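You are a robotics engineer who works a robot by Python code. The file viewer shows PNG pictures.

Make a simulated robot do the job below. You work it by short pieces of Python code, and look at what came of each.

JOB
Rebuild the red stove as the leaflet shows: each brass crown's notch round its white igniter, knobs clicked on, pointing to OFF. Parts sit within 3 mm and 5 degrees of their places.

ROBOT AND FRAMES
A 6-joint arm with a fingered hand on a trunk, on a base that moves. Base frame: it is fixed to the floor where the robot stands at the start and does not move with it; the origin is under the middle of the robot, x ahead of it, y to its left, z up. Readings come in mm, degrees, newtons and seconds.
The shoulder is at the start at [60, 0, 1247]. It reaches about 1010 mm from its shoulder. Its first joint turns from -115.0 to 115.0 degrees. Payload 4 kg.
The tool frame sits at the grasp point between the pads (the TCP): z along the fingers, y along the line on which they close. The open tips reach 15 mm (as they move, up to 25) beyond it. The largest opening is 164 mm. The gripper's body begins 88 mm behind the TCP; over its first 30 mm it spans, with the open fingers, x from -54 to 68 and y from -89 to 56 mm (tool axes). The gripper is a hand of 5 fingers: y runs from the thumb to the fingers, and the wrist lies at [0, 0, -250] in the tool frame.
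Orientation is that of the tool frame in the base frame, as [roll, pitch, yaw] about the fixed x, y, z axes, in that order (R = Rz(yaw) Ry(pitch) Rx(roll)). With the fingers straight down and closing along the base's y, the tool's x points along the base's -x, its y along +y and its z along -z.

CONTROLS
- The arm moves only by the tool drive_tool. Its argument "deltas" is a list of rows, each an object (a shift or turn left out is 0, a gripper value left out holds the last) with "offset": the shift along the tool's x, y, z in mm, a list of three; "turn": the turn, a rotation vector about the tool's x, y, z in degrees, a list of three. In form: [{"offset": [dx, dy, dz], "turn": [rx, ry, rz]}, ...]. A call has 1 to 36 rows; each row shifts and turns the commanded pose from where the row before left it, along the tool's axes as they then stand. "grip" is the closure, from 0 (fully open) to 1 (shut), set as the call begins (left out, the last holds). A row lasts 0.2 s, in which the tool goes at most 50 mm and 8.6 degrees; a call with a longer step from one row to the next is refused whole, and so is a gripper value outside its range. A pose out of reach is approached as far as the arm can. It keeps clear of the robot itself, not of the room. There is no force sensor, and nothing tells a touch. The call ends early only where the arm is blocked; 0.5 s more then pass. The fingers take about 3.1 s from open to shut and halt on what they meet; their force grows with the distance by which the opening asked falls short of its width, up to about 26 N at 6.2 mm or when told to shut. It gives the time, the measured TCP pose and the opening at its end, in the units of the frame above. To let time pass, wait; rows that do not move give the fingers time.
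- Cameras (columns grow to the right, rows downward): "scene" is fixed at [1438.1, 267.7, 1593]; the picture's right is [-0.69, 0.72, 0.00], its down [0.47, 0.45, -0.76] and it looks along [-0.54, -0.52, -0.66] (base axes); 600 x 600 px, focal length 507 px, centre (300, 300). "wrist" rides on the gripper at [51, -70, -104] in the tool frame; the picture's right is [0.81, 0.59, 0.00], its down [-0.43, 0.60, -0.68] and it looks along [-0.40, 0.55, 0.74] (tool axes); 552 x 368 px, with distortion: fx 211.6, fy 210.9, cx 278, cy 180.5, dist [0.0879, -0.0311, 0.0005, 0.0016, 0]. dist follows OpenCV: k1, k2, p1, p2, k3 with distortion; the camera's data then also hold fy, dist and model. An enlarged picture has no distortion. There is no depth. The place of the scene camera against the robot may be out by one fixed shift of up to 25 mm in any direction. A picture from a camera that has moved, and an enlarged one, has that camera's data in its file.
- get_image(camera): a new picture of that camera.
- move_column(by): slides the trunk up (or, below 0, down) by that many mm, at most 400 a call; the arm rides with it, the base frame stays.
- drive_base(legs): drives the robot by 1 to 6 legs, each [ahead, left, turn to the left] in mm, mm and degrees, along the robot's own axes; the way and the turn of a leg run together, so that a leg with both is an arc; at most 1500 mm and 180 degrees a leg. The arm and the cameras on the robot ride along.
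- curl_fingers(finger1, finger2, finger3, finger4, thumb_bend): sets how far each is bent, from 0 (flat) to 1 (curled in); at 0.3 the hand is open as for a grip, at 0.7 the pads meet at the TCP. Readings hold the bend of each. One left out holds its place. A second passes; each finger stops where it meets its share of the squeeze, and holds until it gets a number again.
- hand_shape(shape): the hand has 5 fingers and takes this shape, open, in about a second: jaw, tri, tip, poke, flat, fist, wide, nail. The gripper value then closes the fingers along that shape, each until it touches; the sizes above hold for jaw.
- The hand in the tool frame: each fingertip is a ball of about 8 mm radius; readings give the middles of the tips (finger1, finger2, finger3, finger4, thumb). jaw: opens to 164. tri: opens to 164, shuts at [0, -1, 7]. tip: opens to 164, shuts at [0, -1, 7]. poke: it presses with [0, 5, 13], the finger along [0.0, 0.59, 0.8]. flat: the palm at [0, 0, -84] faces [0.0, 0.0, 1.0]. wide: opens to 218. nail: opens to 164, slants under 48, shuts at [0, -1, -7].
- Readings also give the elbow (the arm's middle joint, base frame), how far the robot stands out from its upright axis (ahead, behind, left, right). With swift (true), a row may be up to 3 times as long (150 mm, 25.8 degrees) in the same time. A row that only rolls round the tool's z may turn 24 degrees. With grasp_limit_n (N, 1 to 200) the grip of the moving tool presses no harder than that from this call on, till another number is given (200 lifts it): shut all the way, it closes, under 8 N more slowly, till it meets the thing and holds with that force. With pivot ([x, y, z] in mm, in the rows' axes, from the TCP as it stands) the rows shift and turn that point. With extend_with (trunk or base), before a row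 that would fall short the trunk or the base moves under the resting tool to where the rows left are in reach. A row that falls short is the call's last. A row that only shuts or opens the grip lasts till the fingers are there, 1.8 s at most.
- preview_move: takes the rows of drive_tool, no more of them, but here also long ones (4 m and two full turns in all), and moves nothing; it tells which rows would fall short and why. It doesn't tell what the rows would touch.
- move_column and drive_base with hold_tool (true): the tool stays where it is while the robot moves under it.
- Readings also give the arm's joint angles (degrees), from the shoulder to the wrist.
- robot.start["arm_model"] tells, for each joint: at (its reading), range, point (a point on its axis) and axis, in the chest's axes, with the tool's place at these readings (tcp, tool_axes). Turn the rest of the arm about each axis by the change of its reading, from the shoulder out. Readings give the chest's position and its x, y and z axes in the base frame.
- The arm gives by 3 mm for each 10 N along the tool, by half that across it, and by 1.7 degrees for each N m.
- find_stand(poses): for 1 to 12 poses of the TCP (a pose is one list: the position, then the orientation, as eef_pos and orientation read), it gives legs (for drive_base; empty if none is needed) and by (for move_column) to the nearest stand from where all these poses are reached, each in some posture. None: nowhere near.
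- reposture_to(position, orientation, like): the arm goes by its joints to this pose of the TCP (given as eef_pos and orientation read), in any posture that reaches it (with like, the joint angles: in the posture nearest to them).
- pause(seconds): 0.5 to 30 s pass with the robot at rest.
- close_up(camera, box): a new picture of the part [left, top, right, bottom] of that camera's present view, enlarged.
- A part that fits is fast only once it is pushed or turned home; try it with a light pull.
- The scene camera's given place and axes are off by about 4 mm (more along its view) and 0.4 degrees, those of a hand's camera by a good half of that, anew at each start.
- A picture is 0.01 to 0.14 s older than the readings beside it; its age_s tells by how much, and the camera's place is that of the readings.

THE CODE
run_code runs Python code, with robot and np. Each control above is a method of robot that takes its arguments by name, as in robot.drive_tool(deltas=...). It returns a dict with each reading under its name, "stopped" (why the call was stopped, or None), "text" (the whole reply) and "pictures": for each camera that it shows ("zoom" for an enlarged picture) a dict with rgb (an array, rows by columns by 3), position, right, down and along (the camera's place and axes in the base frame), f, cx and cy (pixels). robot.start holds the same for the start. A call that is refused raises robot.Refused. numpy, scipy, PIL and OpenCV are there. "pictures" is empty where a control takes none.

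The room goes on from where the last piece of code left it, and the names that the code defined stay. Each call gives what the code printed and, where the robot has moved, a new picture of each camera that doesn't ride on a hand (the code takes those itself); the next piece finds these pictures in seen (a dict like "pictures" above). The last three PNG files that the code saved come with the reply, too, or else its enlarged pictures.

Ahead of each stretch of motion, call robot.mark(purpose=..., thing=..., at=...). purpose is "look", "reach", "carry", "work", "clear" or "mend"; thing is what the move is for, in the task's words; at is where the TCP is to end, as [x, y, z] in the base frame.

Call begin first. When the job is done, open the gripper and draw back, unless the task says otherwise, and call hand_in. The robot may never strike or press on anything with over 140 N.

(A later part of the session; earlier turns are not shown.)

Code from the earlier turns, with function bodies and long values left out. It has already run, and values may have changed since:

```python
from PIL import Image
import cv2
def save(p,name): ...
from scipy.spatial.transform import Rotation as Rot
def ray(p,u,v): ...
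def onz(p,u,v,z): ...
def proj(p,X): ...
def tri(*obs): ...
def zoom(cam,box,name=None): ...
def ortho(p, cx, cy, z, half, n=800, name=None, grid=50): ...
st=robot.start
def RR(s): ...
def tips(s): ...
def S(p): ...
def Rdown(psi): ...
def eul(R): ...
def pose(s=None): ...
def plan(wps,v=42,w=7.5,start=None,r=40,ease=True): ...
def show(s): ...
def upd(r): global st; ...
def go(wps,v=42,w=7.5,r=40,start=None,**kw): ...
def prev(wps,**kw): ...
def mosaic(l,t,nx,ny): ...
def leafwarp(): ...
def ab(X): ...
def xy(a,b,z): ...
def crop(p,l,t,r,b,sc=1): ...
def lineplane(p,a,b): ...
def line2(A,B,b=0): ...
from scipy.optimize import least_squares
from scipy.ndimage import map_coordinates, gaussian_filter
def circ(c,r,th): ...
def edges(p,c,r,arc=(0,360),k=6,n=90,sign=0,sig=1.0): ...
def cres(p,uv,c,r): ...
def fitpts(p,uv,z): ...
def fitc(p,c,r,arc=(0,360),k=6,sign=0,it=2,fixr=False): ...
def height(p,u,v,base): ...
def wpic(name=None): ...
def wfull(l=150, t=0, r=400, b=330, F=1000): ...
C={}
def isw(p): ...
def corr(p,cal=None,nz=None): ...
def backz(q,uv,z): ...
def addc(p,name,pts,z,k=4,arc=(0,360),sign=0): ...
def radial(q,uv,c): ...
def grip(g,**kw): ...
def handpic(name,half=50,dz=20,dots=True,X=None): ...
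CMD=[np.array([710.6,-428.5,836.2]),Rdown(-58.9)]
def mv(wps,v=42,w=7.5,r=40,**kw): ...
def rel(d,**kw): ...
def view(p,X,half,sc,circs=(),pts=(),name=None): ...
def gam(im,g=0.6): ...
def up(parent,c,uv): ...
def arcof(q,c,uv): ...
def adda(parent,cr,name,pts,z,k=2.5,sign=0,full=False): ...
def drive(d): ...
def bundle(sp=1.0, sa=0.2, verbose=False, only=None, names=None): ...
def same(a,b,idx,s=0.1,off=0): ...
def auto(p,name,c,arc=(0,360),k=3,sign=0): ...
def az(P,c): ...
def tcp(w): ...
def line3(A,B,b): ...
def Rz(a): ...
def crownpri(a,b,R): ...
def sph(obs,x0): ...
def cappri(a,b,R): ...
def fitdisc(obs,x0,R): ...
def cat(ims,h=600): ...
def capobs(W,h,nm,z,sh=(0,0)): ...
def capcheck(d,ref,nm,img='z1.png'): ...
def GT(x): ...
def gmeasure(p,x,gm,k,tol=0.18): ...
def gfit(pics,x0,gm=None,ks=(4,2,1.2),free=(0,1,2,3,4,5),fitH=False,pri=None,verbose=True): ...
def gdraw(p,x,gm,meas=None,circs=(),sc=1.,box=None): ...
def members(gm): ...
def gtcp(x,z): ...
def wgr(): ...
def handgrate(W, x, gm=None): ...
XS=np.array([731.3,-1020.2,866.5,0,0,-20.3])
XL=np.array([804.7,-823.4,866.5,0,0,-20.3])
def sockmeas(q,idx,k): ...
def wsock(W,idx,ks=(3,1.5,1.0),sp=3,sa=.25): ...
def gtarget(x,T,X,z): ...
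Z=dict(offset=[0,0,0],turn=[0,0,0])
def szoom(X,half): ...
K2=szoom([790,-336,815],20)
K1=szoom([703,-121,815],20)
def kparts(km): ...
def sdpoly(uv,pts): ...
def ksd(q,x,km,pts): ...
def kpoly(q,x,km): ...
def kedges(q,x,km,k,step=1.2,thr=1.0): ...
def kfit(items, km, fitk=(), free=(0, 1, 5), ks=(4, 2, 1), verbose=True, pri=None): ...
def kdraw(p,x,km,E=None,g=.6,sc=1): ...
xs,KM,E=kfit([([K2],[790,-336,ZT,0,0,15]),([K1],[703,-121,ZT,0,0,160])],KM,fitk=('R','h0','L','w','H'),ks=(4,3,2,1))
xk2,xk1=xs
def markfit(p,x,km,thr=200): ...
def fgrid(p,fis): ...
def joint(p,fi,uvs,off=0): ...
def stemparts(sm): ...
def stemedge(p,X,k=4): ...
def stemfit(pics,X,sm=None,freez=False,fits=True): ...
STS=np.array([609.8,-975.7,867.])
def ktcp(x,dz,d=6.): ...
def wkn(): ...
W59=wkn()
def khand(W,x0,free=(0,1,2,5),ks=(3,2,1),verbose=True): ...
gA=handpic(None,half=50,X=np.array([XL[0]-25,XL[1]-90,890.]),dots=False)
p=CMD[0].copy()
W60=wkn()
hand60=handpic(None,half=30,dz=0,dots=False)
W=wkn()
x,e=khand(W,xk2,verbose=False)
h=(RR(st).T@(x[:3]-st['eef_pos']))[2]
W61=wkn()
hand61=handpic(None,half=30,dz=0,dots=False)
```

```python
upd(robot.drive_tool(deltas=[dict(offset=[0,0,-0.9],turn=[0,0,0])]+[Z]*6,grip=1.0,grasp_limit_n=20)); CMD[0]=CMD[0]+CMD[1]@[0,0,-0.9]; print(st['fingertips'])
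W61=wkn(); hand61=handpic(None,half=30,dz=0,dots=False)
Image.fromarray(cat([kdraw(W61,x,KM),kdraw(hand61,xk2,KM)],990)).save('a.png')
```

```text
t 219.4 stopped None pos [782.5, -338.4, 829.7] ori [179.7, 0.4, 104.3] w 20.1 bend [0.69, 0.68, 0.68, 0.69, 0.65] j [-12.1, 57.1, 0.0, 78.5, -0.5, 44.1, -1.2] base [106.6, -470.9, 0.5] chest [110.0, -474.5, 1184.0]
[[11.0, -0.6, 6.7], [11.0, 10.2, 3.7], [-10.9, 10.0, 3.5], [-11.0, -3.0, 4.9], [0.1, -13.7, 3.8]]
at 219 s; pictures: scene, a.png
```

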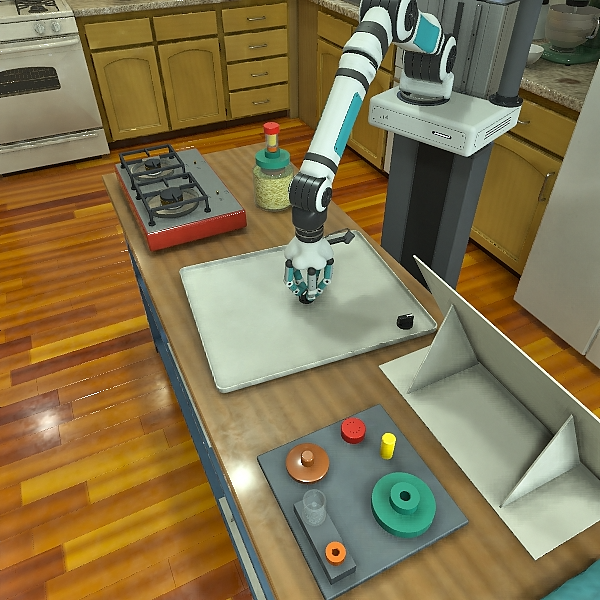

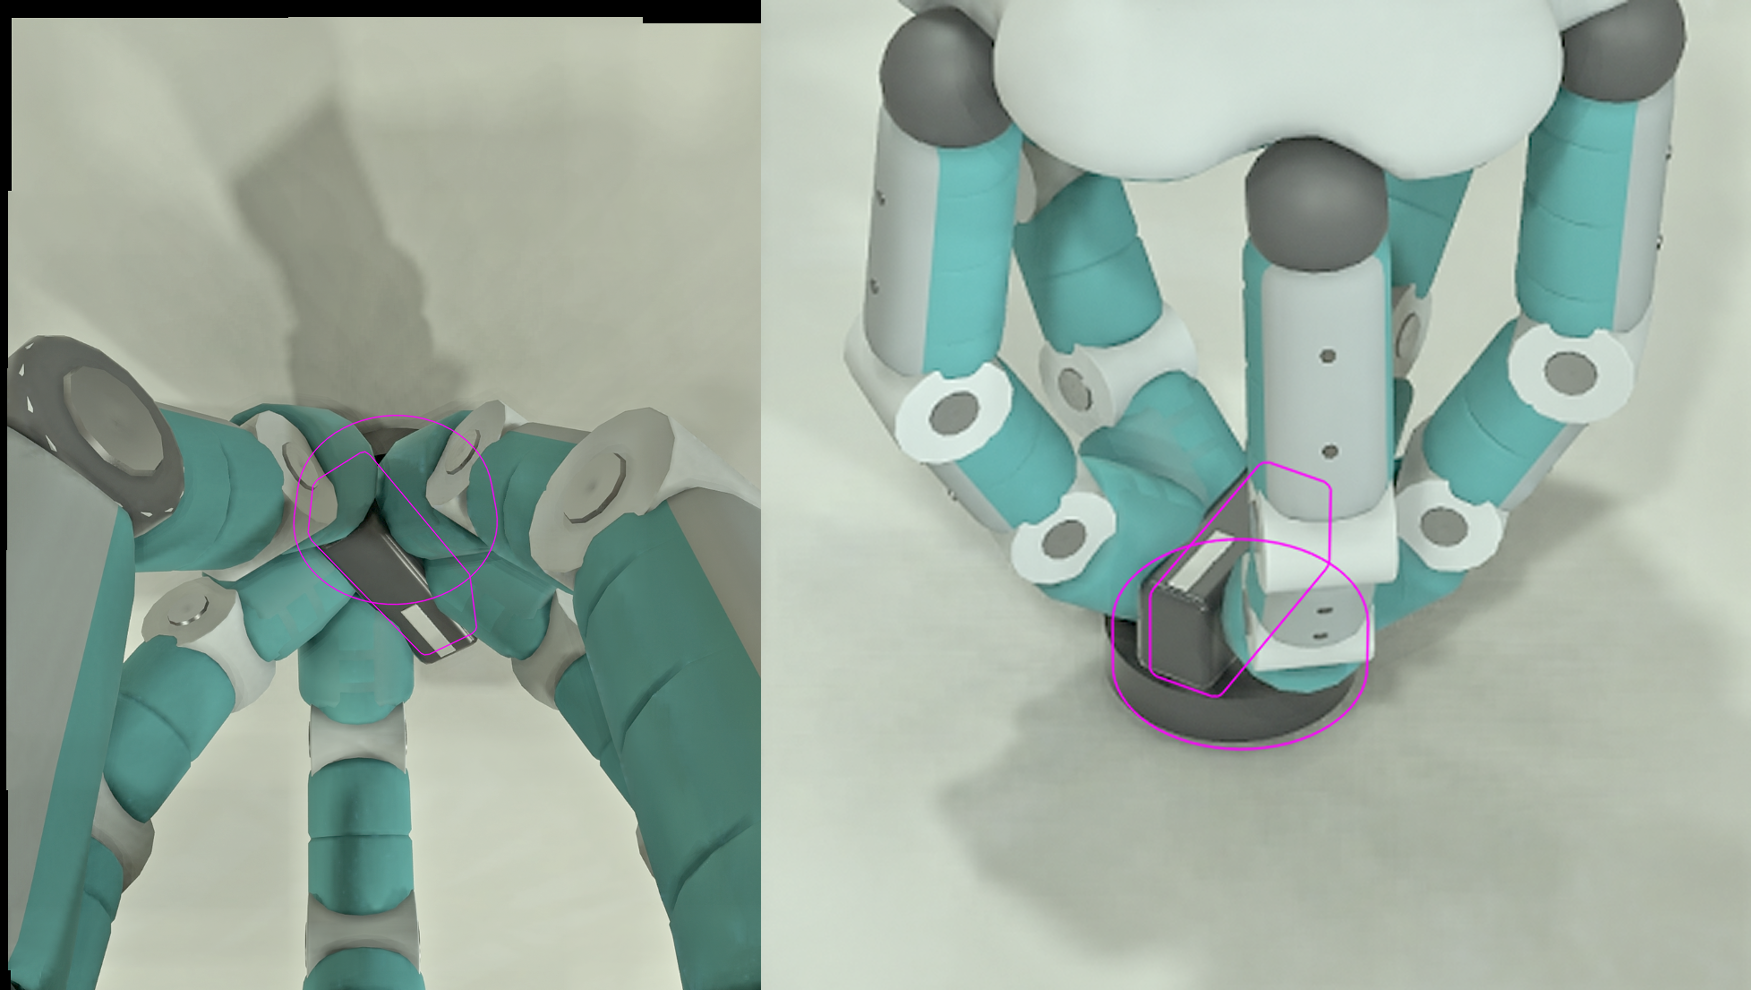

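```python
MK=dict(cx=8.6,hx=6.55,hy=1.52,dz=0.4)
def medges(q,x,km,k):
    L=gaussian_filter(q['rgb'].astype(float).mean(2),0.8); sat=gaussian_filter(np.ptp(q['rgb'].astype(float),axis=2),0.8); R=GT(x); z=km['H']+MK['dz']; out=[]; H,Wd=L.shape
    pm=q['f']/((x[:3]-q['position'])@q['along'])
    S=[([MK['cx']+t,s*MK['hy'],z],[0,s,0]) for t in np.linspace(-5.5,5.5,9) for s in(-1,1)]+[([MK['cx']+s*MK['hx'],t,z],[s,0,0]) for t in(-.7,-.25,.25,.7) for s in(-1,1)]
    for P,n in S:
        P=np.array(P,float);n=np.array(n,float); ss=np.arange(-k-.8,k+.8,.04); uv=proj(q,x[:3]+(P+ss[:,None]*n)@R.T)
        if uv.min()<2 or uv[:,0].max()>Wd-3 or uv[:,1].max()>H-3: continue
        pr=map_coordinates(L,[uv[:,1]-.5,uv[:,0]-.5],order=1); sp=map_coordinates(sat,[uv[:,1]-.5,uv[:,0]-.5],order=1); g=-np.gradient(gaussian_filter(pr,2)); j=20+np.argmax(g[20:-20])
        if 20<j<len(g)-21 and pr[j-20]-pr[j+20]>35 and sp[j-20]<35 and sp[j+19]<25:
            a=uv[j]; t=proj(q,x[:3]+R@(P+ss[j]*n+np.cross([0,0,1],n)*.01))[0]-a; t/=np.linalg.norm(t); out.append((P,a,np.array([t[1],-t[0]]),pm))
    return out
def kfit2(pics,x0,free=(0,1,2,3,4,5),ks=(2.5,1.5,.8),pri=None,verbose=True,km=None):
    km=km or KM; x=np.array(x0,float); free=list(free); Q=[corr(p) for p in pics]
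    for k in ks:
        E=[kedges(q,x,km,k) for q in Q]; M=[medges(q,x,km,k) for q in Q]
        def F(v):
            xx=x.copy(); xx[free]=v; R=GT(xx); r=[]
            for q,(e,pm),m in zip(Q,E,M):
                if len(e): r.append(ksd(q,xx,km,e)/pm/.15)
                if m: r.append(((proj(q,xx[:3]+np.array([a[0] for a in m])@R.T)-np.array([a[1] for a in m]))*np.array([a[2] for a in m])).sum(1)/pm/.12)
            if pri: r.append(np.atleast_1d(pri(xx)))
            return np.concatenate(r)
        x00=x[free].copy(); s=least_squares(lambda d:F(x00+d),np.zeros(len(free)),loss='cauchy',f_scale=1.5,jac='3-point'); x[free]=x00+s.x
    if verbose:
        with np.printoptions(precision=2,suppress=True): print('knob',x,'n',[len(e[0]) for e in E],[len(m) for m in M],'med',round(np.median(abs(s.fun))*.15,3),'sd',np.sqrt(np.diag(np.linalg.pinv(s.jac.T@s.jac))))
    return x,[np.array(list(e[0])+[a[1] for a in m]).reshape(-1,2) for e,m in zip(E,M)]
def intool(x,W):
    s=W['st']; T,Rt=tcp(W) if 'nz' in W else (np.array(s['eef_pos']),RR(s)); l=Rt.T@(x[:3]-T); Rl=Rt.T@GT(x)
    with np.printoptions(precision=2,suppress=True): print('  in tool',l,'yaw',np.degrees(np.arctan2(Rl[0,0],Rl[1,0])).round(2),'tilt',np.degrees(Rl[:2,2]))
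    return l,Rl
# check on the free-standing knob
x,_=kfit2([K2],xk2,free=(0,1,5)); x,_=kfit2([K1],xk1,free=(0,1,5)); x,_=kfit2([W60],xk2); intool(x,W60)
xw,Ew=kfit2([W61],xk2+[0,0,2,0,0,0]); intool(xw,W61)
xs_,Es=kfit2([hand61],xk2+[0,0,2,0,0,0],pri=lambda x:(x[2]-806.8)/.3)
Image.fromarray(cat([kdraw(W61,xw,KM,Ew[0],sc=2)[800:1800,450:1450],kdraw(hand61,xs_,KM,Es[0],sc=3)[600:1500,450:1350]],900)).save('a.png')
```

```text
knob [ 790.15 -335.95  804.8     0.      0.     14.4 ] n [98] [26] med 0.03 sd [0.03 0.02 0.15]
knob [ 704.07 -122.52  804.8     0.      0.    150.  ] n [100] [26] med 0.053 sd [0.03 0.02 0.19]
knob [ 789.15 -335.62  805.09   -0.12   -0.04   14.03] n [85] [26] med 0.041 sd [0.09 0.04 0.11 0.15 0.21 0.28]
  in tool [ 0.51  6.12 22.04] yaw -0.27 tilt [-0.28  0.26]
knob [ 792.18 -336.33  805.49   -0.52    0.36   11.97] n [19] [22] med 0.025 sd [0.18 0.2  0.23 0.53 0.37 0.44]
  in tool [-0.21  9.76 24.26] yaw -2.32 tilt [0.1  0.68]
knob [ 791.63 -336.3   806.83   -0.48    0.27   12.34] n [40] [26] med 0.036 sd [0.25 0.25 0.3  0.38 0.23 0.51]
at 219 s; pictures: a.png
```

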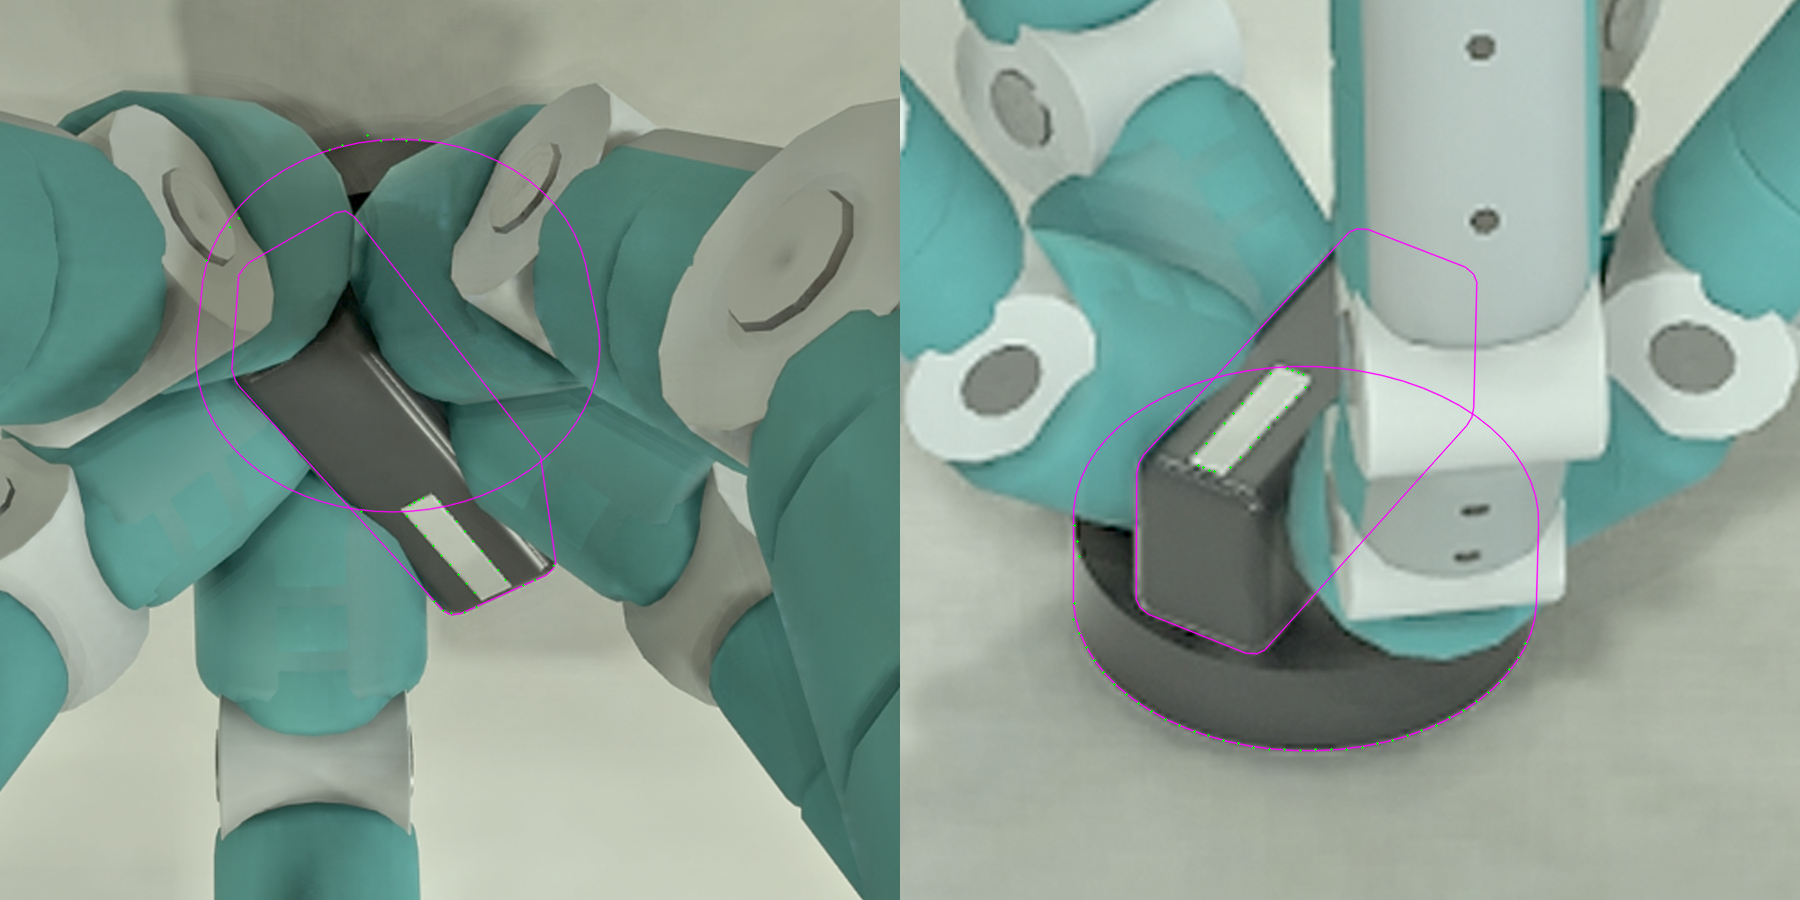

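```python
YAW=-20.3
lk=np.array([0.1,9.2,23.6]); Rk=Rdown(YAW-90+2.2)
tK=STS+[0,0,0.5]-Rk@lk; print(tK)
robot.mark(purpose='carry',thing='knob',at=[float(v) for v in tK])
p=CMD[0].copy()
mv([(p+[0,0,45],None),(np.array([770,-480,955.]),None),(np.array([735,-760,965.]),None),(np.r_[tK[:2]+[12,22],965],Rk),(np.r_[tK[:2],950],None)],v=40,r=50)
print(st['fingertips'])
W62=wfull(150,0,410,300,800); W62['sp']=3; hand62=handpic(None,half=40,dz=-30,dots=False)
def kguess(l=None,yaw=-2.2):
    R=RR(st); return np.r_[np.array(st['eef_pos'])+R@(lk if l is None else l),0,0,st['orientation'][2]-90+yaw]
xg=kguess()
im=kdraw(W62,xg,KM); q=corr(W62)
for a in proj(q,[STS,STS+[0,0,9.5]]): cv2.circle(im,(int(a[0]),int(a[1])),2,(255,0,0),-1)
Image.fromarray(cat([im,kdraw(hand62,xg,KM,sc=1.5)],1000)).save('a.png')
```

```text
[ 601.  -972.9  891.1]
t 224.4 stopped None pos [599.2, -973.4, 949.9] ori [179.7, 0.1, 71.9] w 20.1 bend [0.69, 0.68, 0.69, 0.69, 0.65] j [49.7, 49.5, 0.0, 72.6, 0.1, 57.6, -31.1] base [106.6, -470.9, 0.5] chest [107.6, -476.3, 1182.3]
  read-cmd [-1.8 -0.5 -0.1] [-0.2 -0.3  0. ]
[[10.0, -1.5, 5.4], [9.5, 10.5, 4.1], [-12.7, 7.4, 3.2], [-11.0, -3.6, 5.5], [0.0, -15.3, 4.0]]
at 224 s; pictures: scene, a.png
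```

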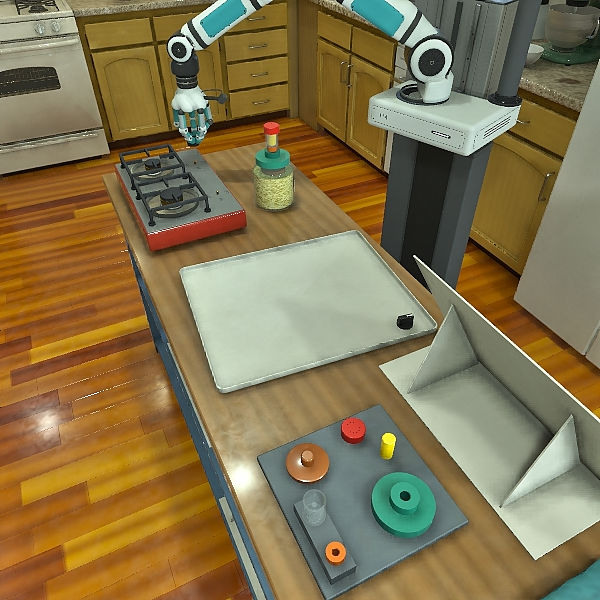

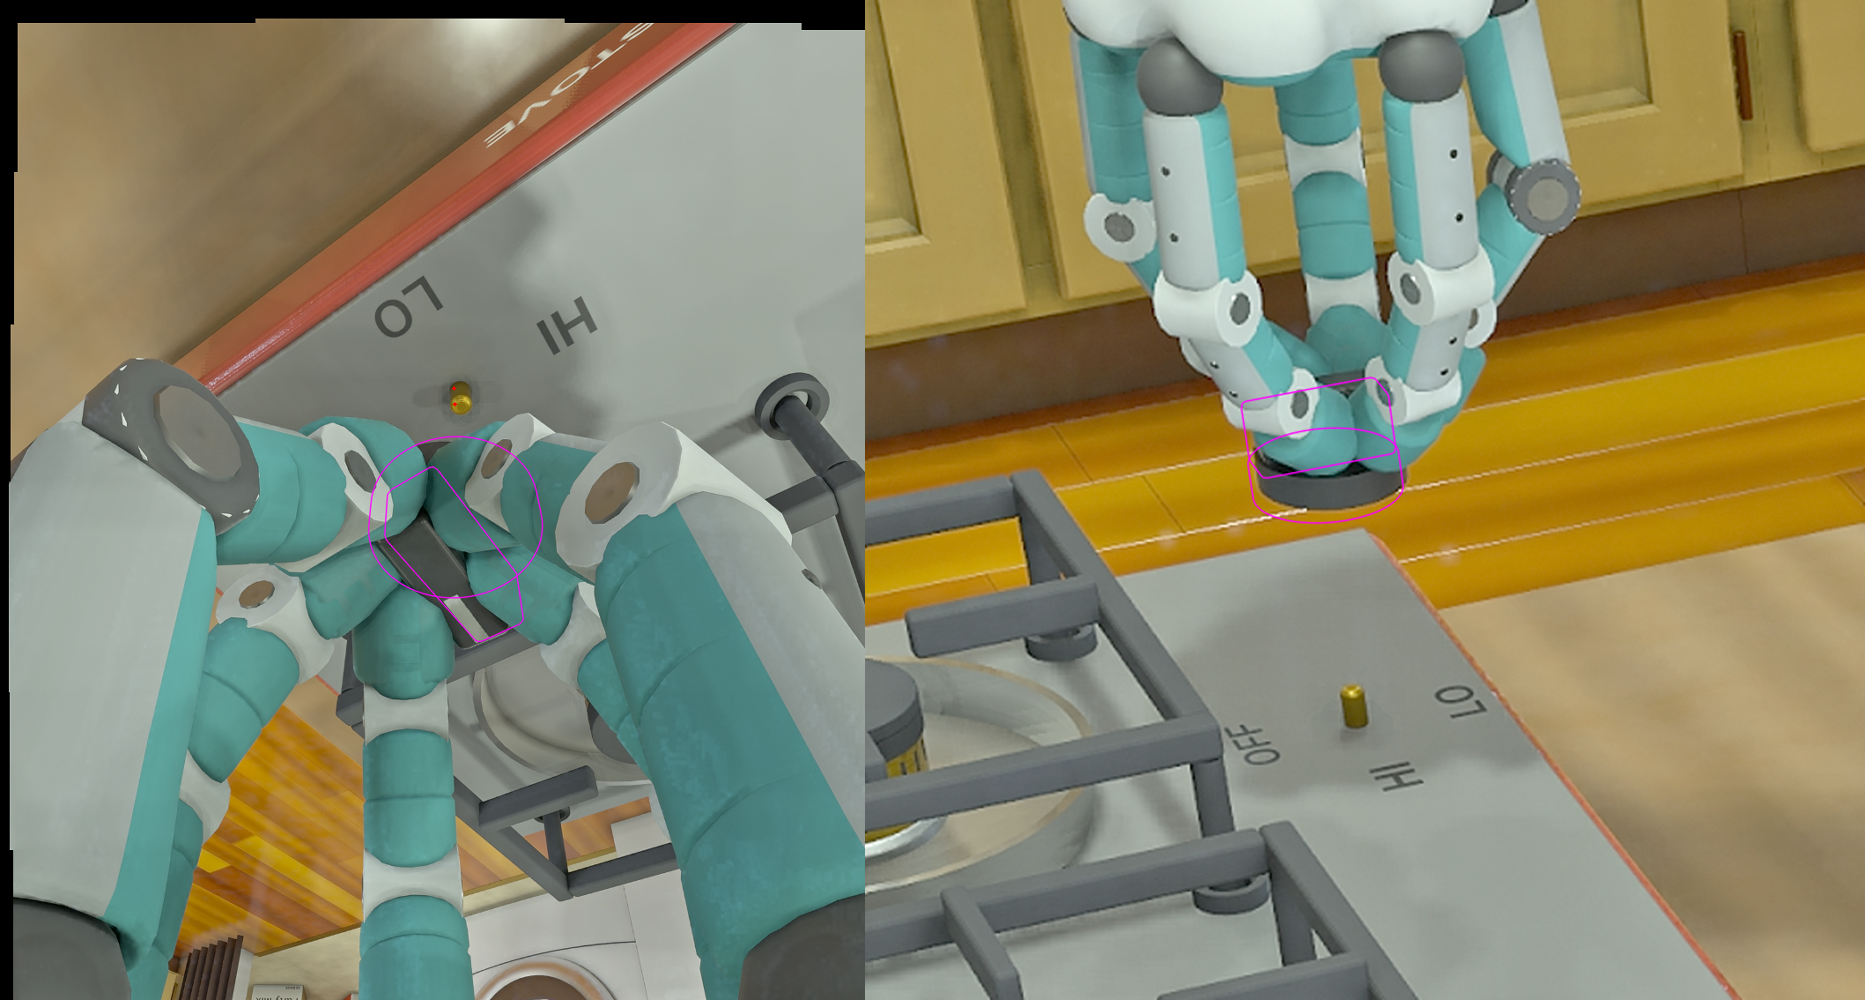

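```python
u_=np.array([np.cos(np.radians(YAW)),np.sin(np.radians(YAW)),0]); v_=np.array([-u_[1],u_[0],0])
def plane(q,S,ur=(-45,50),vr=(-45,55),s=.2):
    U,V=np.meshgrid(np.arange(*ur,s),np.arange(*vr,s),indexing='ij'); P=S+U[...,None]*u_+V[...,None]*v_
    uv=proj(q,P.reshape(-1,3)).reshape(U.shape+(2,)).astype(np.float32)-.5
    return cv2.remap(q['rgb'],uv[...,0],uv[...,1],cv2.INTER_LINEAR),U,V,P
def letters(q,S,exp=None,rad=4):
    im,U,V,P=plane(q,S); L=np.log(im.astype(float).mean(2)+5); bg=cv2.morphologyEx(gaussian_filter(L,1.5).astype(np.float32),cv2.MORPH_CLOSE,cv2.getStructuringElement(cv2.MORPH_ELLIPSE,(21,21)))
    D=np.clip(1-np.exp(L-bg)-.06,0,1); m=(gaussian_filter(D,1)>.13).astype(np.uint8); nl,lab,stt,cen=cv2.connectedComponentsWithStats(m); out=[]
    for i in range(1,nl):
        if 6<stt[i,4]*.04<90 and max(stt[i,2:4])*.2<15:
            w=D*cv2.dilate((lab==i).astype(np.uint8),np.ones((3,3))); out.append(((U*w).sum()/w.sum(),(V*w).sum()/w.sum(),stt[i,4]*.04))
    return np.array(out),im,D
zS=szoom(STS,18); la,im1,D1=letters(corr(zS),STS); lb,im2,D2=letters(corr(W62),STS)
with np.printoptions(precision=2): print(la);print(lb)
stemfit([zS],STS); stemfit([W62],STS)
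Image.fromarray(np.hstack([im1,im2,np.repeat((D1*400).clip(0,255).astype(np.uint8)[...,None],3,2),np.repeat((D2*400).clip(0,255).astype(np.uint8)[...,None],3,2)])[::-1]).save('a.png')
```

```text
[[-43.92  47.35  11.76]
 [-35.72  40.2    6.48]
 [-26.2   -4.13  50.84]
 [-27.5    6.37  29.52]
 [ -5.43 -14.32   7.68]
 [  0.22  27.04  24.96]
 [  0.28  34.3   55.12]
 [ -1.42 -15.71  10.72]
 [  0.67  -0.81  14.4 ]
 [ 27.26  -7.91  28.44]
 [ 26.61   7.55  39.8 ]
 [ 27.28  -0.44  28.24]
 [ 39.04  50.79  14.28]
 [ 49.27 -42.79   7.92]]
[[-24.88  -2.83  46.44]
 [-25.97   7.76  27.04]
 [  1.9   28.42  22.6 ]
 [  1.99  35.82  53.24]
 [  1.22   1.85  12.16]
 [ 12.85 -12.54   7.44]
 [ 46.32 -14.6   14.36]
 [ 48.01 -30.91   9.6 ]
 [ 49.16  26.42  14.96]]
stem [ 610.21 -975.53  867.      2.9     9.66] 0.013745514207754852
stem [ 611.89 -975.42  867.      2.96    9.36] 0.03915913107896901
at 224 s; pictures: a.png
```

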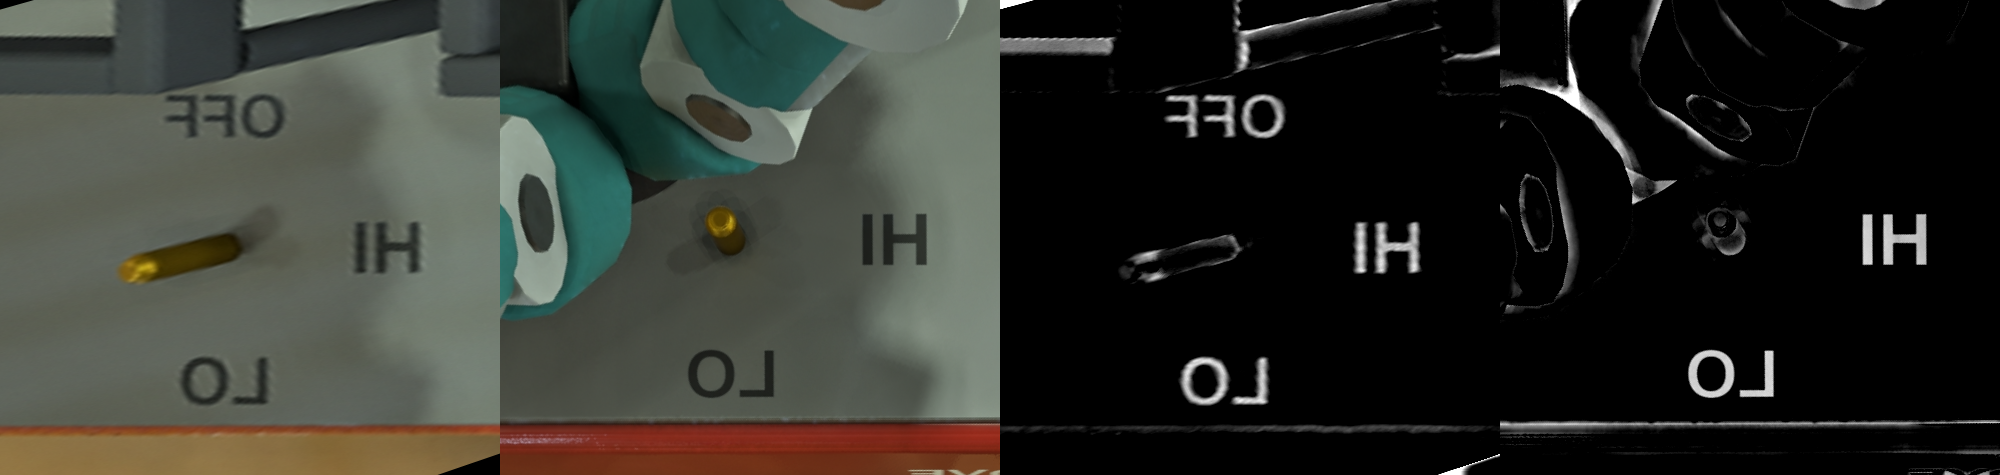

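```python
STS=np.array([610.1,-975.65,867.])
LET=np.array([[-26.8,-3.75],[-27.9,6.85],[-0.1,27.5],[0,34.85]])
def wanchor(W,S,socks,stem=True,ks=(3,1.5,1.),sp=3,sa=.25,extra=None,lt=True):
    W.setdefault('nz',np.zeros(6))
    for k in ks:
        q=corr(W); ms=sockmeas(q,socks,k); pts=[]
        if lt:
            lb,_,_=letters(q,S)
            for e,ar in zip(LET,(46,27,23,53)):
                if len(lb)==0: break
                d=np.hypot(*(lb[:,:2]-e).T); i=np.argmin(d)
                if d[i]<k+1 and abs(lb[i,2]/ar-1)<.2: pts.append((S+e[0]*u_+e[1]*v_+[0,0,.3],proj(q,S+lb[i,0]*u_+lb[i,1]*v_)[0]))
        se=stemedge(W,S)[1:] if stem else None
        ex=extra(q,k) if extra else []
        def F(nz):
            q=corr(W,None,nz); r=[nz[:2]/sp,[nz[2]/1.5],nz[3:]/sa]
            for mm,wt in((ms,.7*2),(ex,.7*2)):
                if mm: r.append(((proj(q,np.array([m[0] for m in mm]))-np.array([m[1] for m in mm]))*np.array([m[2] for m in mm])).sum(1)/wt/2)
            for P,uv in pts: r.append((proj(q,P)[0]-uv)/.6)
            if se: r.append(sdpoly(proj(q,S+stemparts(dict(r=2.95,h=9.5))),se[0])/.6*np.sqrt(4/len(se[0])))
            return np.concatenate(r)
        x00=W['nz'].copy(); s=least_squares(lambda d:F(x00+d),np.zeros(6),loss='soft_l1',f_scale=.7,jac='3-point'); W['nz']=x00+s.x
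    with np.printoptions(precision=2,suppress=True): print('nz',W['nz'],'sock',len(ms),'letters',len(pts),'extra',len(ex),'sd',np.sqrt(np.diag(np.linalg.pinv(s.jac.T@s.jac)))[:3])
    return ms
ms=wanchor(W62,STS,[5])
T,Rt=tcp(W62); xg=np.r_[T+Rt@[-1.0,8,22],0,0,YAW]
zK=szoom(xg[:3]+[0,0,8],16)
x,E=kfit2([W62,zK],xg,ks=(3,2,1.2,.8)); l,Rl=intool(x,W62)
xw,_=kfit2([W62],x,ks=(1.2,.8)); intool(xw,W62)
def kshow(W,z,x,E,name='a.png',S=None):
    a=proj(corr(W),x[:3]+[0,0,12])[0].astype(int); b=kdraw(z,x,KM,E[1],sc=1.5)
    if S is not None:
        for c in proj(corr(z),[S,S+[0,0,9.5]])*1.5: cv2.circle(b,(int(c[0]),int(c[1])),2,(255,0,0),-1)
        for c in proj(corr(z),[x[:3]])*1.5: cv2.circle(b,(int(c[0]),int(c[1])),3,(0,255,255),1)
    Image.fromarray(cat([kdraw(W,x,KM,E[0],sc=2)[2*a[1]-450:2*a[1]+450,2*a[0]-450:2*a[0]+450],b],900)).save(name)
kshow(W62,zK,x,E)
```

```text
nz [-1.39 -0.12  0.04 -0.04  0.12  0.02] sock 20 letters 4 extra 0 sd [0.8  0.83 0.62]
knob [ 604.54 -978.34  927.69   -0.51   -0.04  -23.3 ] n [21, 7] [26, 1] med 0.049 sd [0.13 0.21 0.08 0.56 0.36 0.43]
  in tool [-2.31  7.99 22.22] yaw -5.21 tilt [0.34 0.21]
knob [ 604.58 -978.17  927.85   -0.26   -0.36  -23.17] n [18] [26] med 0.046 sd [0.38 0.28 0.28 0.99 0.49 0.45]
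  in tool [-2.14  7.97 22.07] yaw -5.09 tilt [ 0.12 -0.14]
at 224 s; pictures: a.png
```

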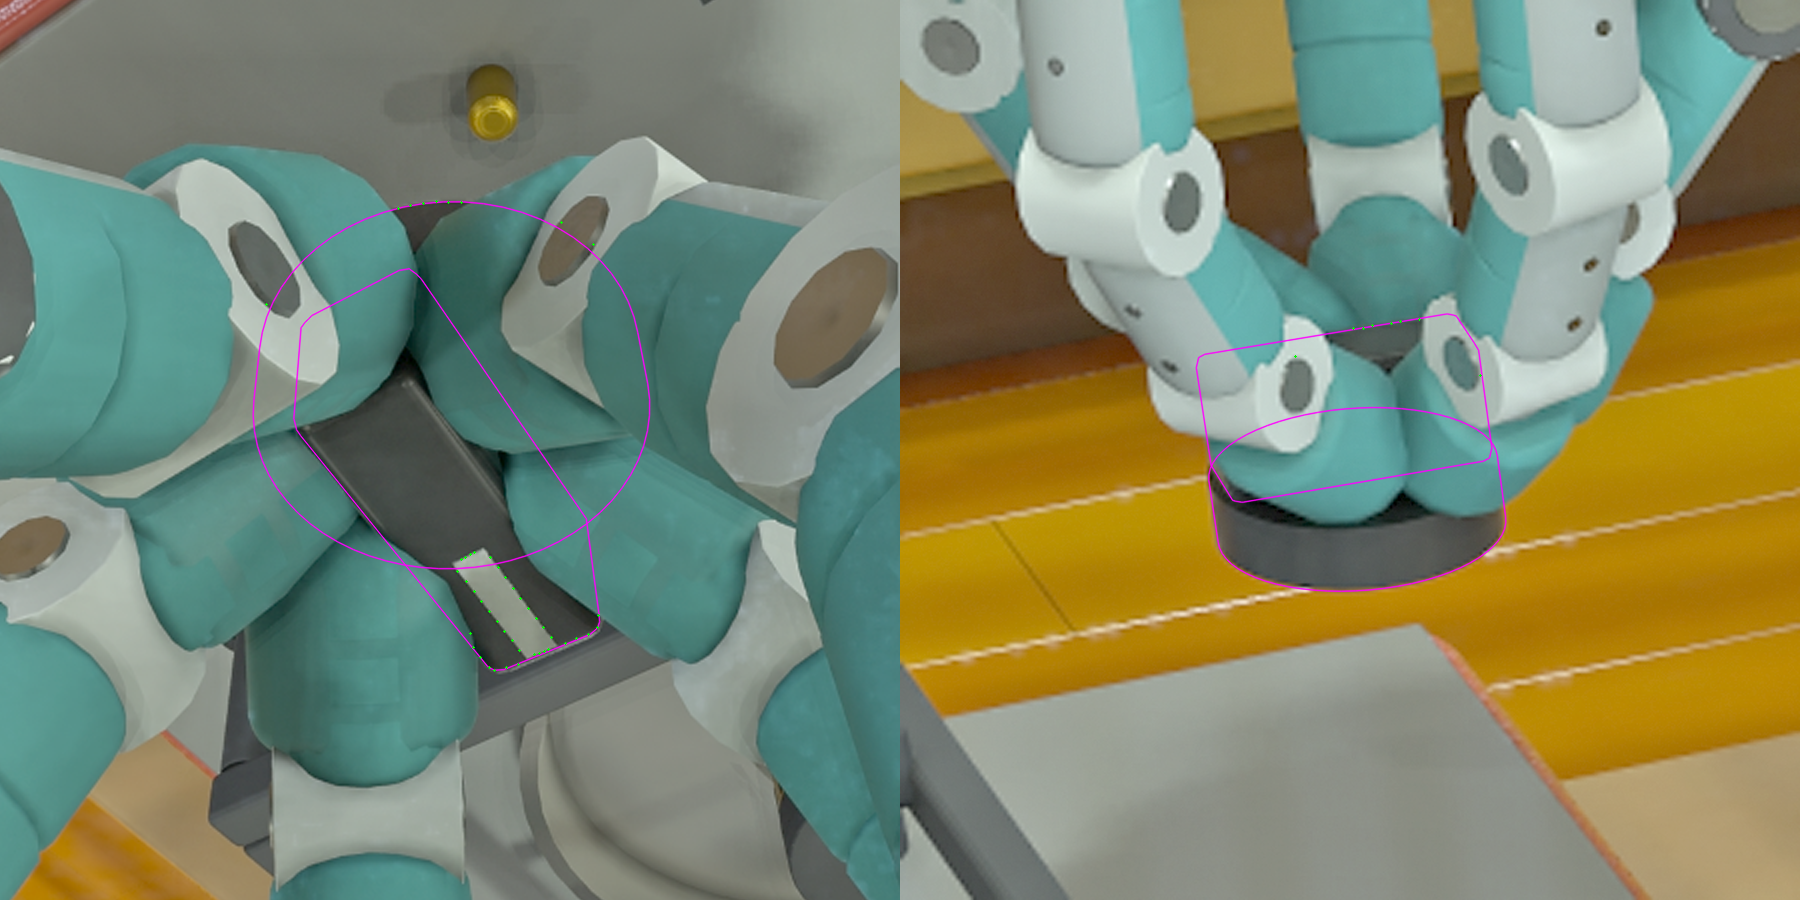

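```python
XKS=np.r_[STS,0,0,YAW]
def ktarget(x,T,X,z,tilt=False):
    dR=GT(np.array(X,float))@GT(x).T if tilt else Rot.from_euler('z',X[5]-x[5],degrees=True).as_matrix()
    Tn=np.r_[X[0],X[1],z]+dR@(T-x[:3]); return CMD[0]+(Tn-T), dR@CMD[1]
pn,Rn=ktarget(x,T,XKS,881.); print(pn-CMD[0])
pn=pn-[1.2,0.2,0]
mv([(pn+[0,0,20],Rn),(pn,None)],v=14,r=8)
print(st['fingertips'])
def wst():
    W=wfull(130,0,470,290,800); W['sp']=3; return W
W63=wst(); z63=szoom(STS+[0,0,18],18)
xg=np.r_[STS[:2],881,0,0,YAW]
im=kdraw(W63,xg,KM); q=corr(W63)
for i in range(8):
    for a in proj(q,circ(C['so%d'%i][:3],9,np.linspace(0,2*np.pi,25)[:-1])): cv2.circle(im,(int(np.clip(a[0],-9,9999)),int(np.clip(a[1],-9,9999))),1,(255,255,0),-1)
Image.fromarray(cat([im,kdraw(z63,xg,KM,sc=1.5)],950)).save('a.png')
```

```text
[  5.3   2.3 -46.7]
t 225.9 stopped None pos [604.5, -972.0, 903.4] ori [179.9, 0.1, 74.8] w 20.4 bend [0.69, 0.68, 0.69, 0.69, 0.65] j [49.2, 53.9, 0.0, 71.8, 0.1, 53.9, -33.6] base [106.6, -471.0, 0.5] chest [107.7, -476.3, 1182.3]
  read-cmd [-0.6 -1.2  0.1] [-0.1 -0.1 -0.1]
[[9.4, -2.4, 6.4], [9.9, 11.0, 3.2], [-12.7, 7.4, 3.2], [-11.0, -3.6, 5.5], [0.0, -15.3, 4.0]]
at 226 s; pictures: scene
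```

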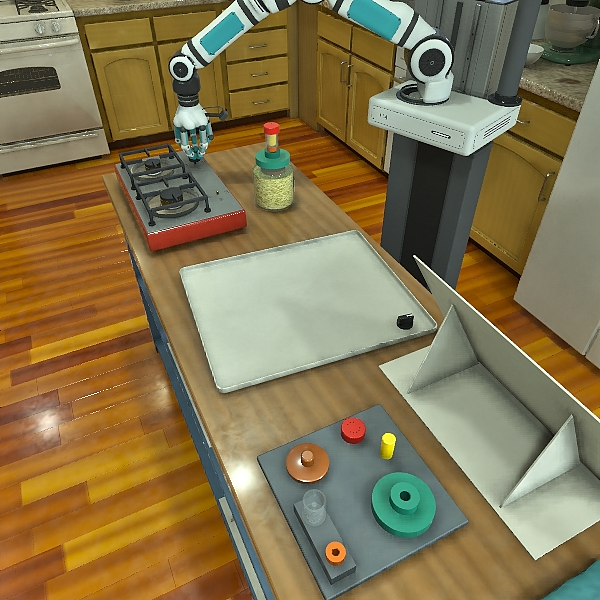

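View /tmp/a.png

```text
The path /tmp/a.png does not exist. Please provide a valid path.
```

```python
import os; print(os.getcwd(), W63['rgb'].shape)
Image.fromarray(im).save('b.png'); Image.fromarray(kdraw(z63,xg,KM,sc=1.5)).save('c.png')
```

```text
/workdir/runs/start0 (1096, 1285, 3)
at 226 s; pictures: b.png, c.png
```

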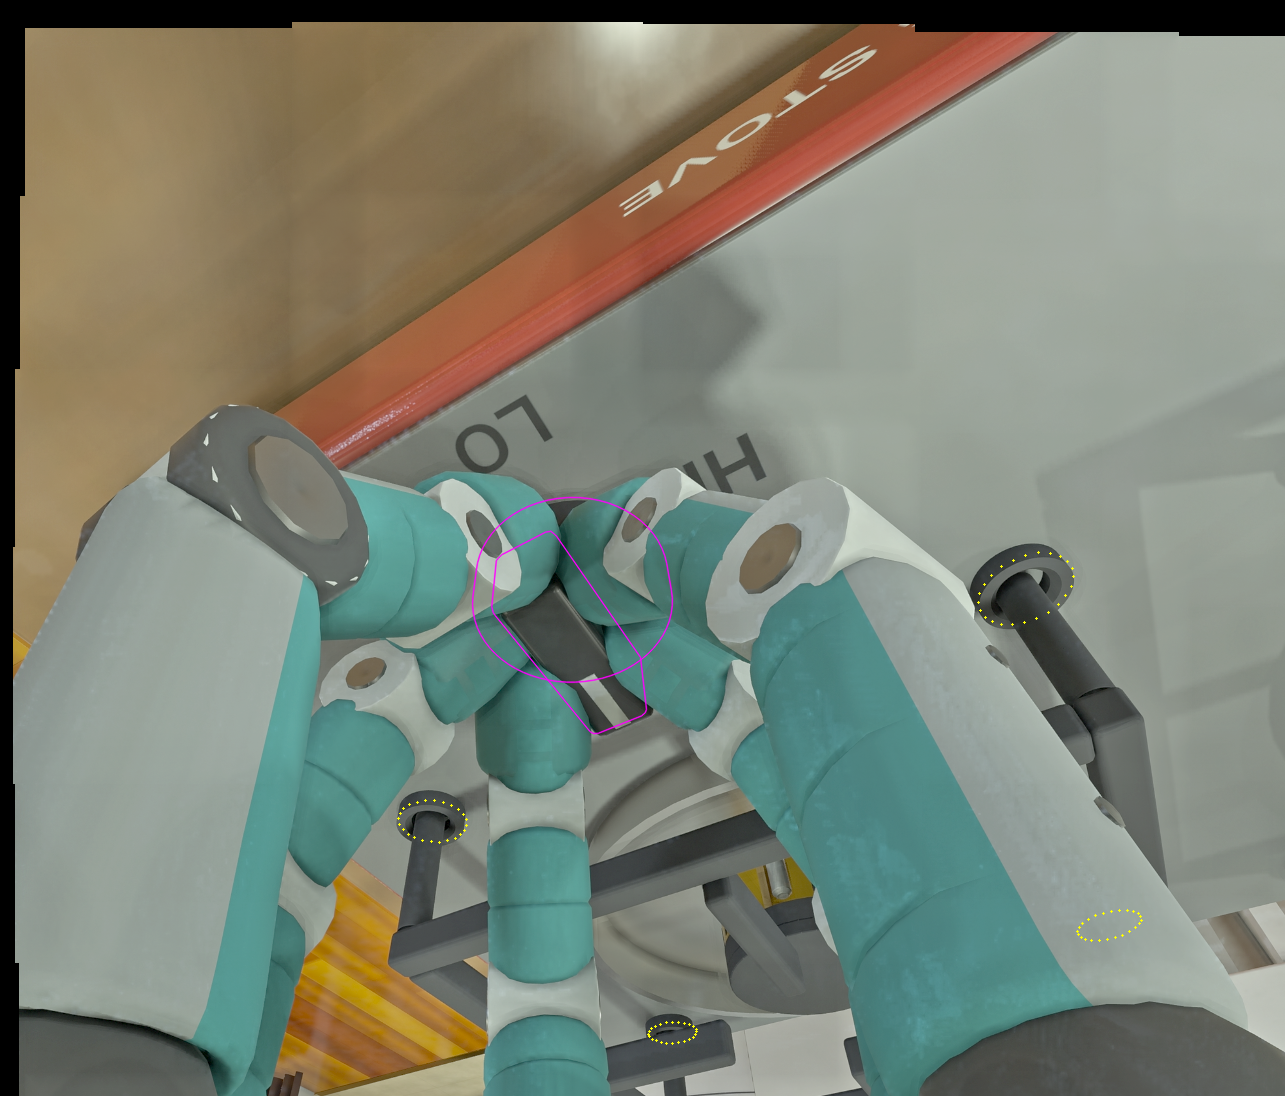

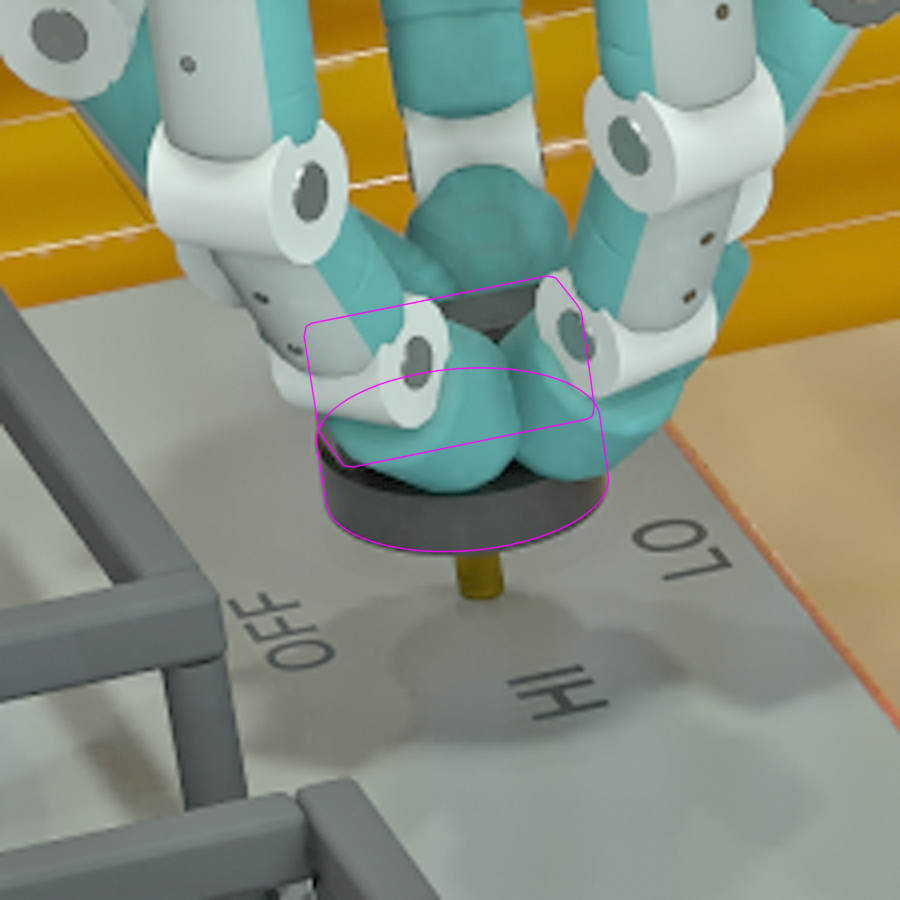

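```python
ms=wanchor(W63,STS,[5,6],stem=False)
T,Rt=tcp(W63); xg=np.r_[T+Rt@l,0,0,YAW]
x,E=kfit2([W63,z63],xg,ks=(2,1.2,.8)); l,Rl=intool(x,W63)
xw,_=kfit2([W63],x,ks=(1.2,.8)); intool(xw,W63)
print('err u,v',(x[:3]-STS)@u_,(x[:3]-STS)@v_,'wrist only',(xw[:3]-STS)@u_,(xw[:3]-STS)@v_)
kshow(W63,z63,x,E,S=STS)
```

```text
nz [-1.32 -0.58 -0.71  0.32 -0.15  0.21] sock 39 letters 3 extra 0 sd [0.57 0.46 0.63]
knob [ 610.3  -975.61  880.47   -1.     -1.19  -17.84] n [19, 50] [22, 0] med 0.09 sd [0.09 0.14 0.06 0.45 0.2  0.47]
  in tool [-2.05  7.31 22.01] yaw -2.84 tilt [ 1.31 -0.98]
knob [ 610.69 -975.02  880.02    0.34   -0.86  -19.73] n [23] [22] med 0.062 sd [0.28 0.22 0.25 0.73 0.43 0.44]
  in tool [-1.38  7.53 22.46] yaw -4.73 tilt [-0.03 -0.72]
err u,v 0.17699392487024176 0.10891917257353369 wrist only 0.3363513011242255 0.7975159039316986
at 226 s; pictures: a.png
```

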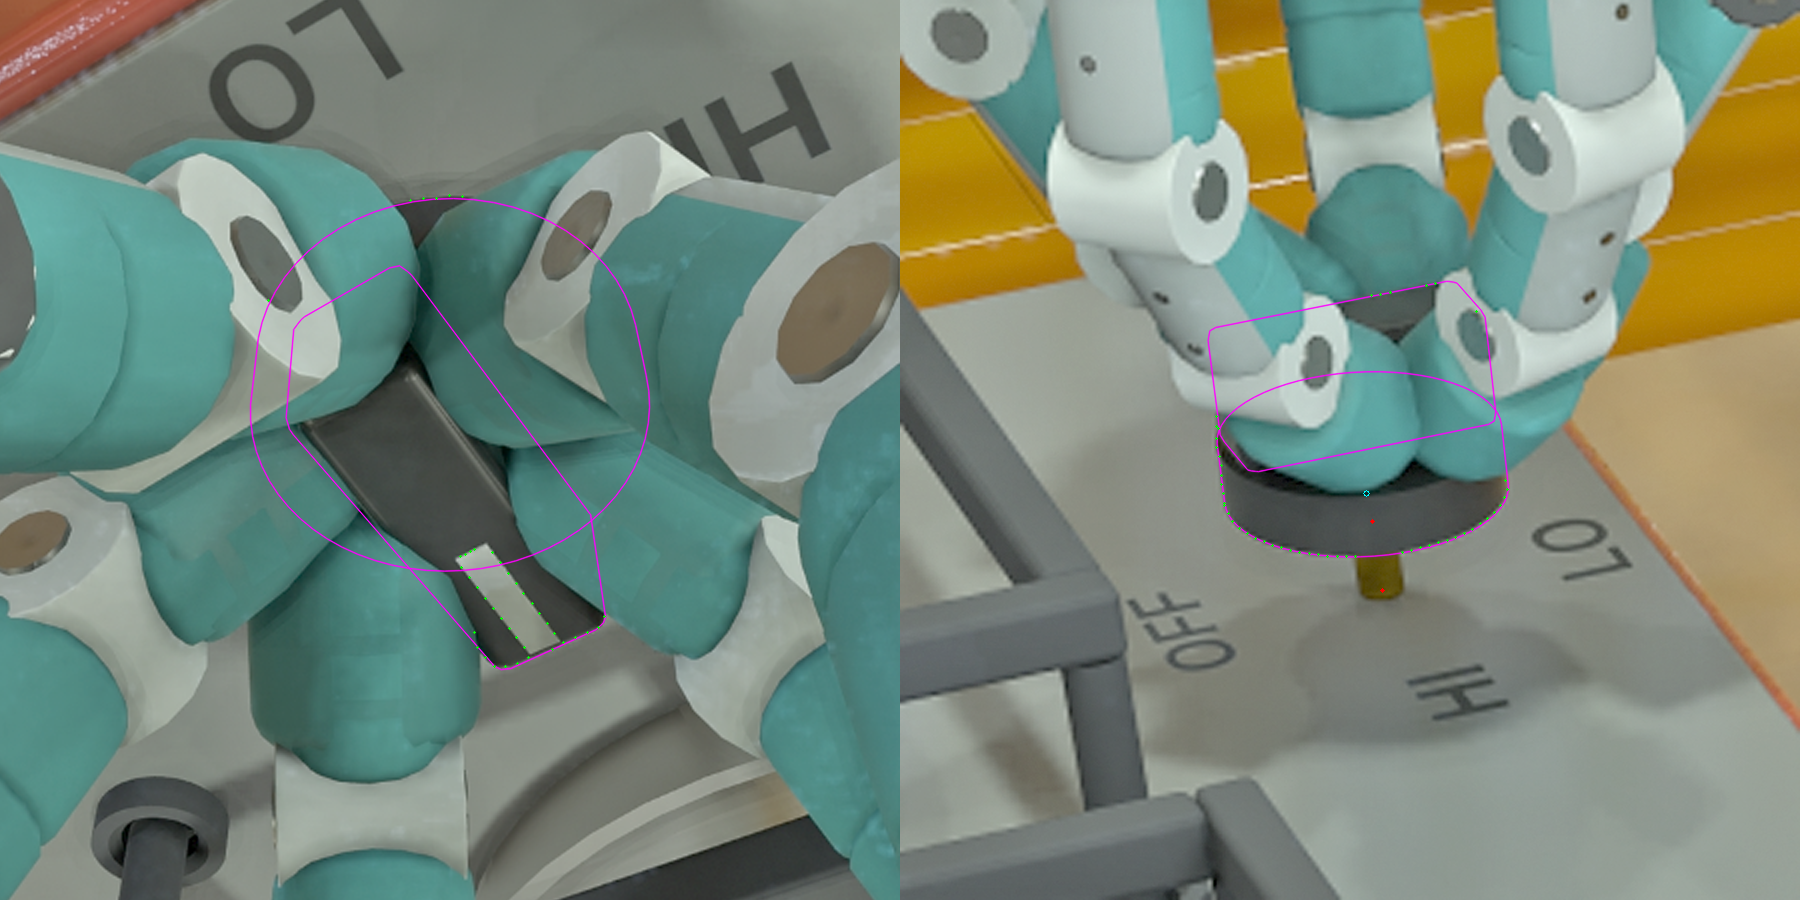

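```python
robot.mark(purpose='work',thing='knob',at=[float(CMD[0][0]),float(CMD[0][1]),float(CMD[0][2]-16)])
rel([0,0,-11],v=2.5)
print(st['fingertips'])
def kcheck(S,socks,xg,name='a.png'):
    W=wst(); z=szoom(S+[0,0,14],18)
    wanchor(W,S,socks,stem=False); T,Rt=tcp(W)
    xw,Ew=kfit2([W],np.r_[T+Rt@l,0,0,YAW],ks=(3,2,1.2,.8)); intool(xw,W)
    xs,Es=kfit2([z],np.r_[S[:2],xw[2],0,0,xw[5]],free=(0,1,2,3,4),ks=(2,1.2,.8),pri=lambda x:np.r_[((x[:3]-S)@v_)/.1,x[3:5]/1.])
    print('T',T,'wrist u,v,z',((xw[:3]-S)@np.array([u_,v_,[0,0,1]]).T).round(2),'scene u,v,z',((xs[:3]-S)@np.array([u_,v_,[0,0,1]]).T).round(2))
    a=proj(corr(W),xw[:3]+[0,0,12])[0].astype(int)
    Image.fromarray(cat([kdraw(W,xw,KM,None,sc=2)[2*a[1]-450:2*a[1]+450,2*a[0]-450:2*a[0]+450],cv2.resize(gam(z['rgb'],.6),None,fx=1.5,fy=1.5,interpolation=cv2.INTER_CUBIC)],900)).save(name)
    return W,z,xw,xs
l=np.array([-1.8,7.8,22.2])
W64,z64,xw,xs=kcheck(STS,[5,6],None)
```

```text
t 227.6 stopped None pos [604.9, -971.3, 891.8] ori [179.9, 0.1, 74.8] w 20.0 bend [0.69, 0.68, 0.7, 0.69, 0.65] j [49.1, 55.0, 0.0, 71.6, 0.0, 53.1, -33.4] base [106.6, -471.0, 0.5] chest [107.6, -476.7, 1182.2]
  read-cmd [-0.2 -0.5 -0.5] [-0.1 -0.1 -0.1]
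[[9.4, -2.4, 6.4], [9.1, 10.0, 3.9], [-11.7, 7.2, 3.6], [-11.0, -4.8, 6.1], [-0.1, -16.5, 4.3]]
nz [-1.45 -1.69 -0.68  0.21 -0.13  0.34] sock 39 letters 1 extra 0 sd [0.56 0.42 0.73]
knob [ 610.69 -975.37  869.33   -0.47   -0.8   -19.88] n [21] [23] med 0.04 sd [0.18 0.24 0.25 0.5  0.36 0.43]
  in tool [-1.33  7.12 21.68] yaw -5.02 tilt [ 0.68 -0.59]
knob [ 610.37 -975.75  870.11   -1.24   -0.77  -19.88] n [54] [0] med 0.045 sd [0.08 0.09 0.1  0.36 0.24]
T [ 604.1 -972.3  891. ] wrist u,v,z [0.5 0.5 2.3] scene u,v,z [0.3 0.  3.1]
at 228 s; pictures: scene, a.png
```

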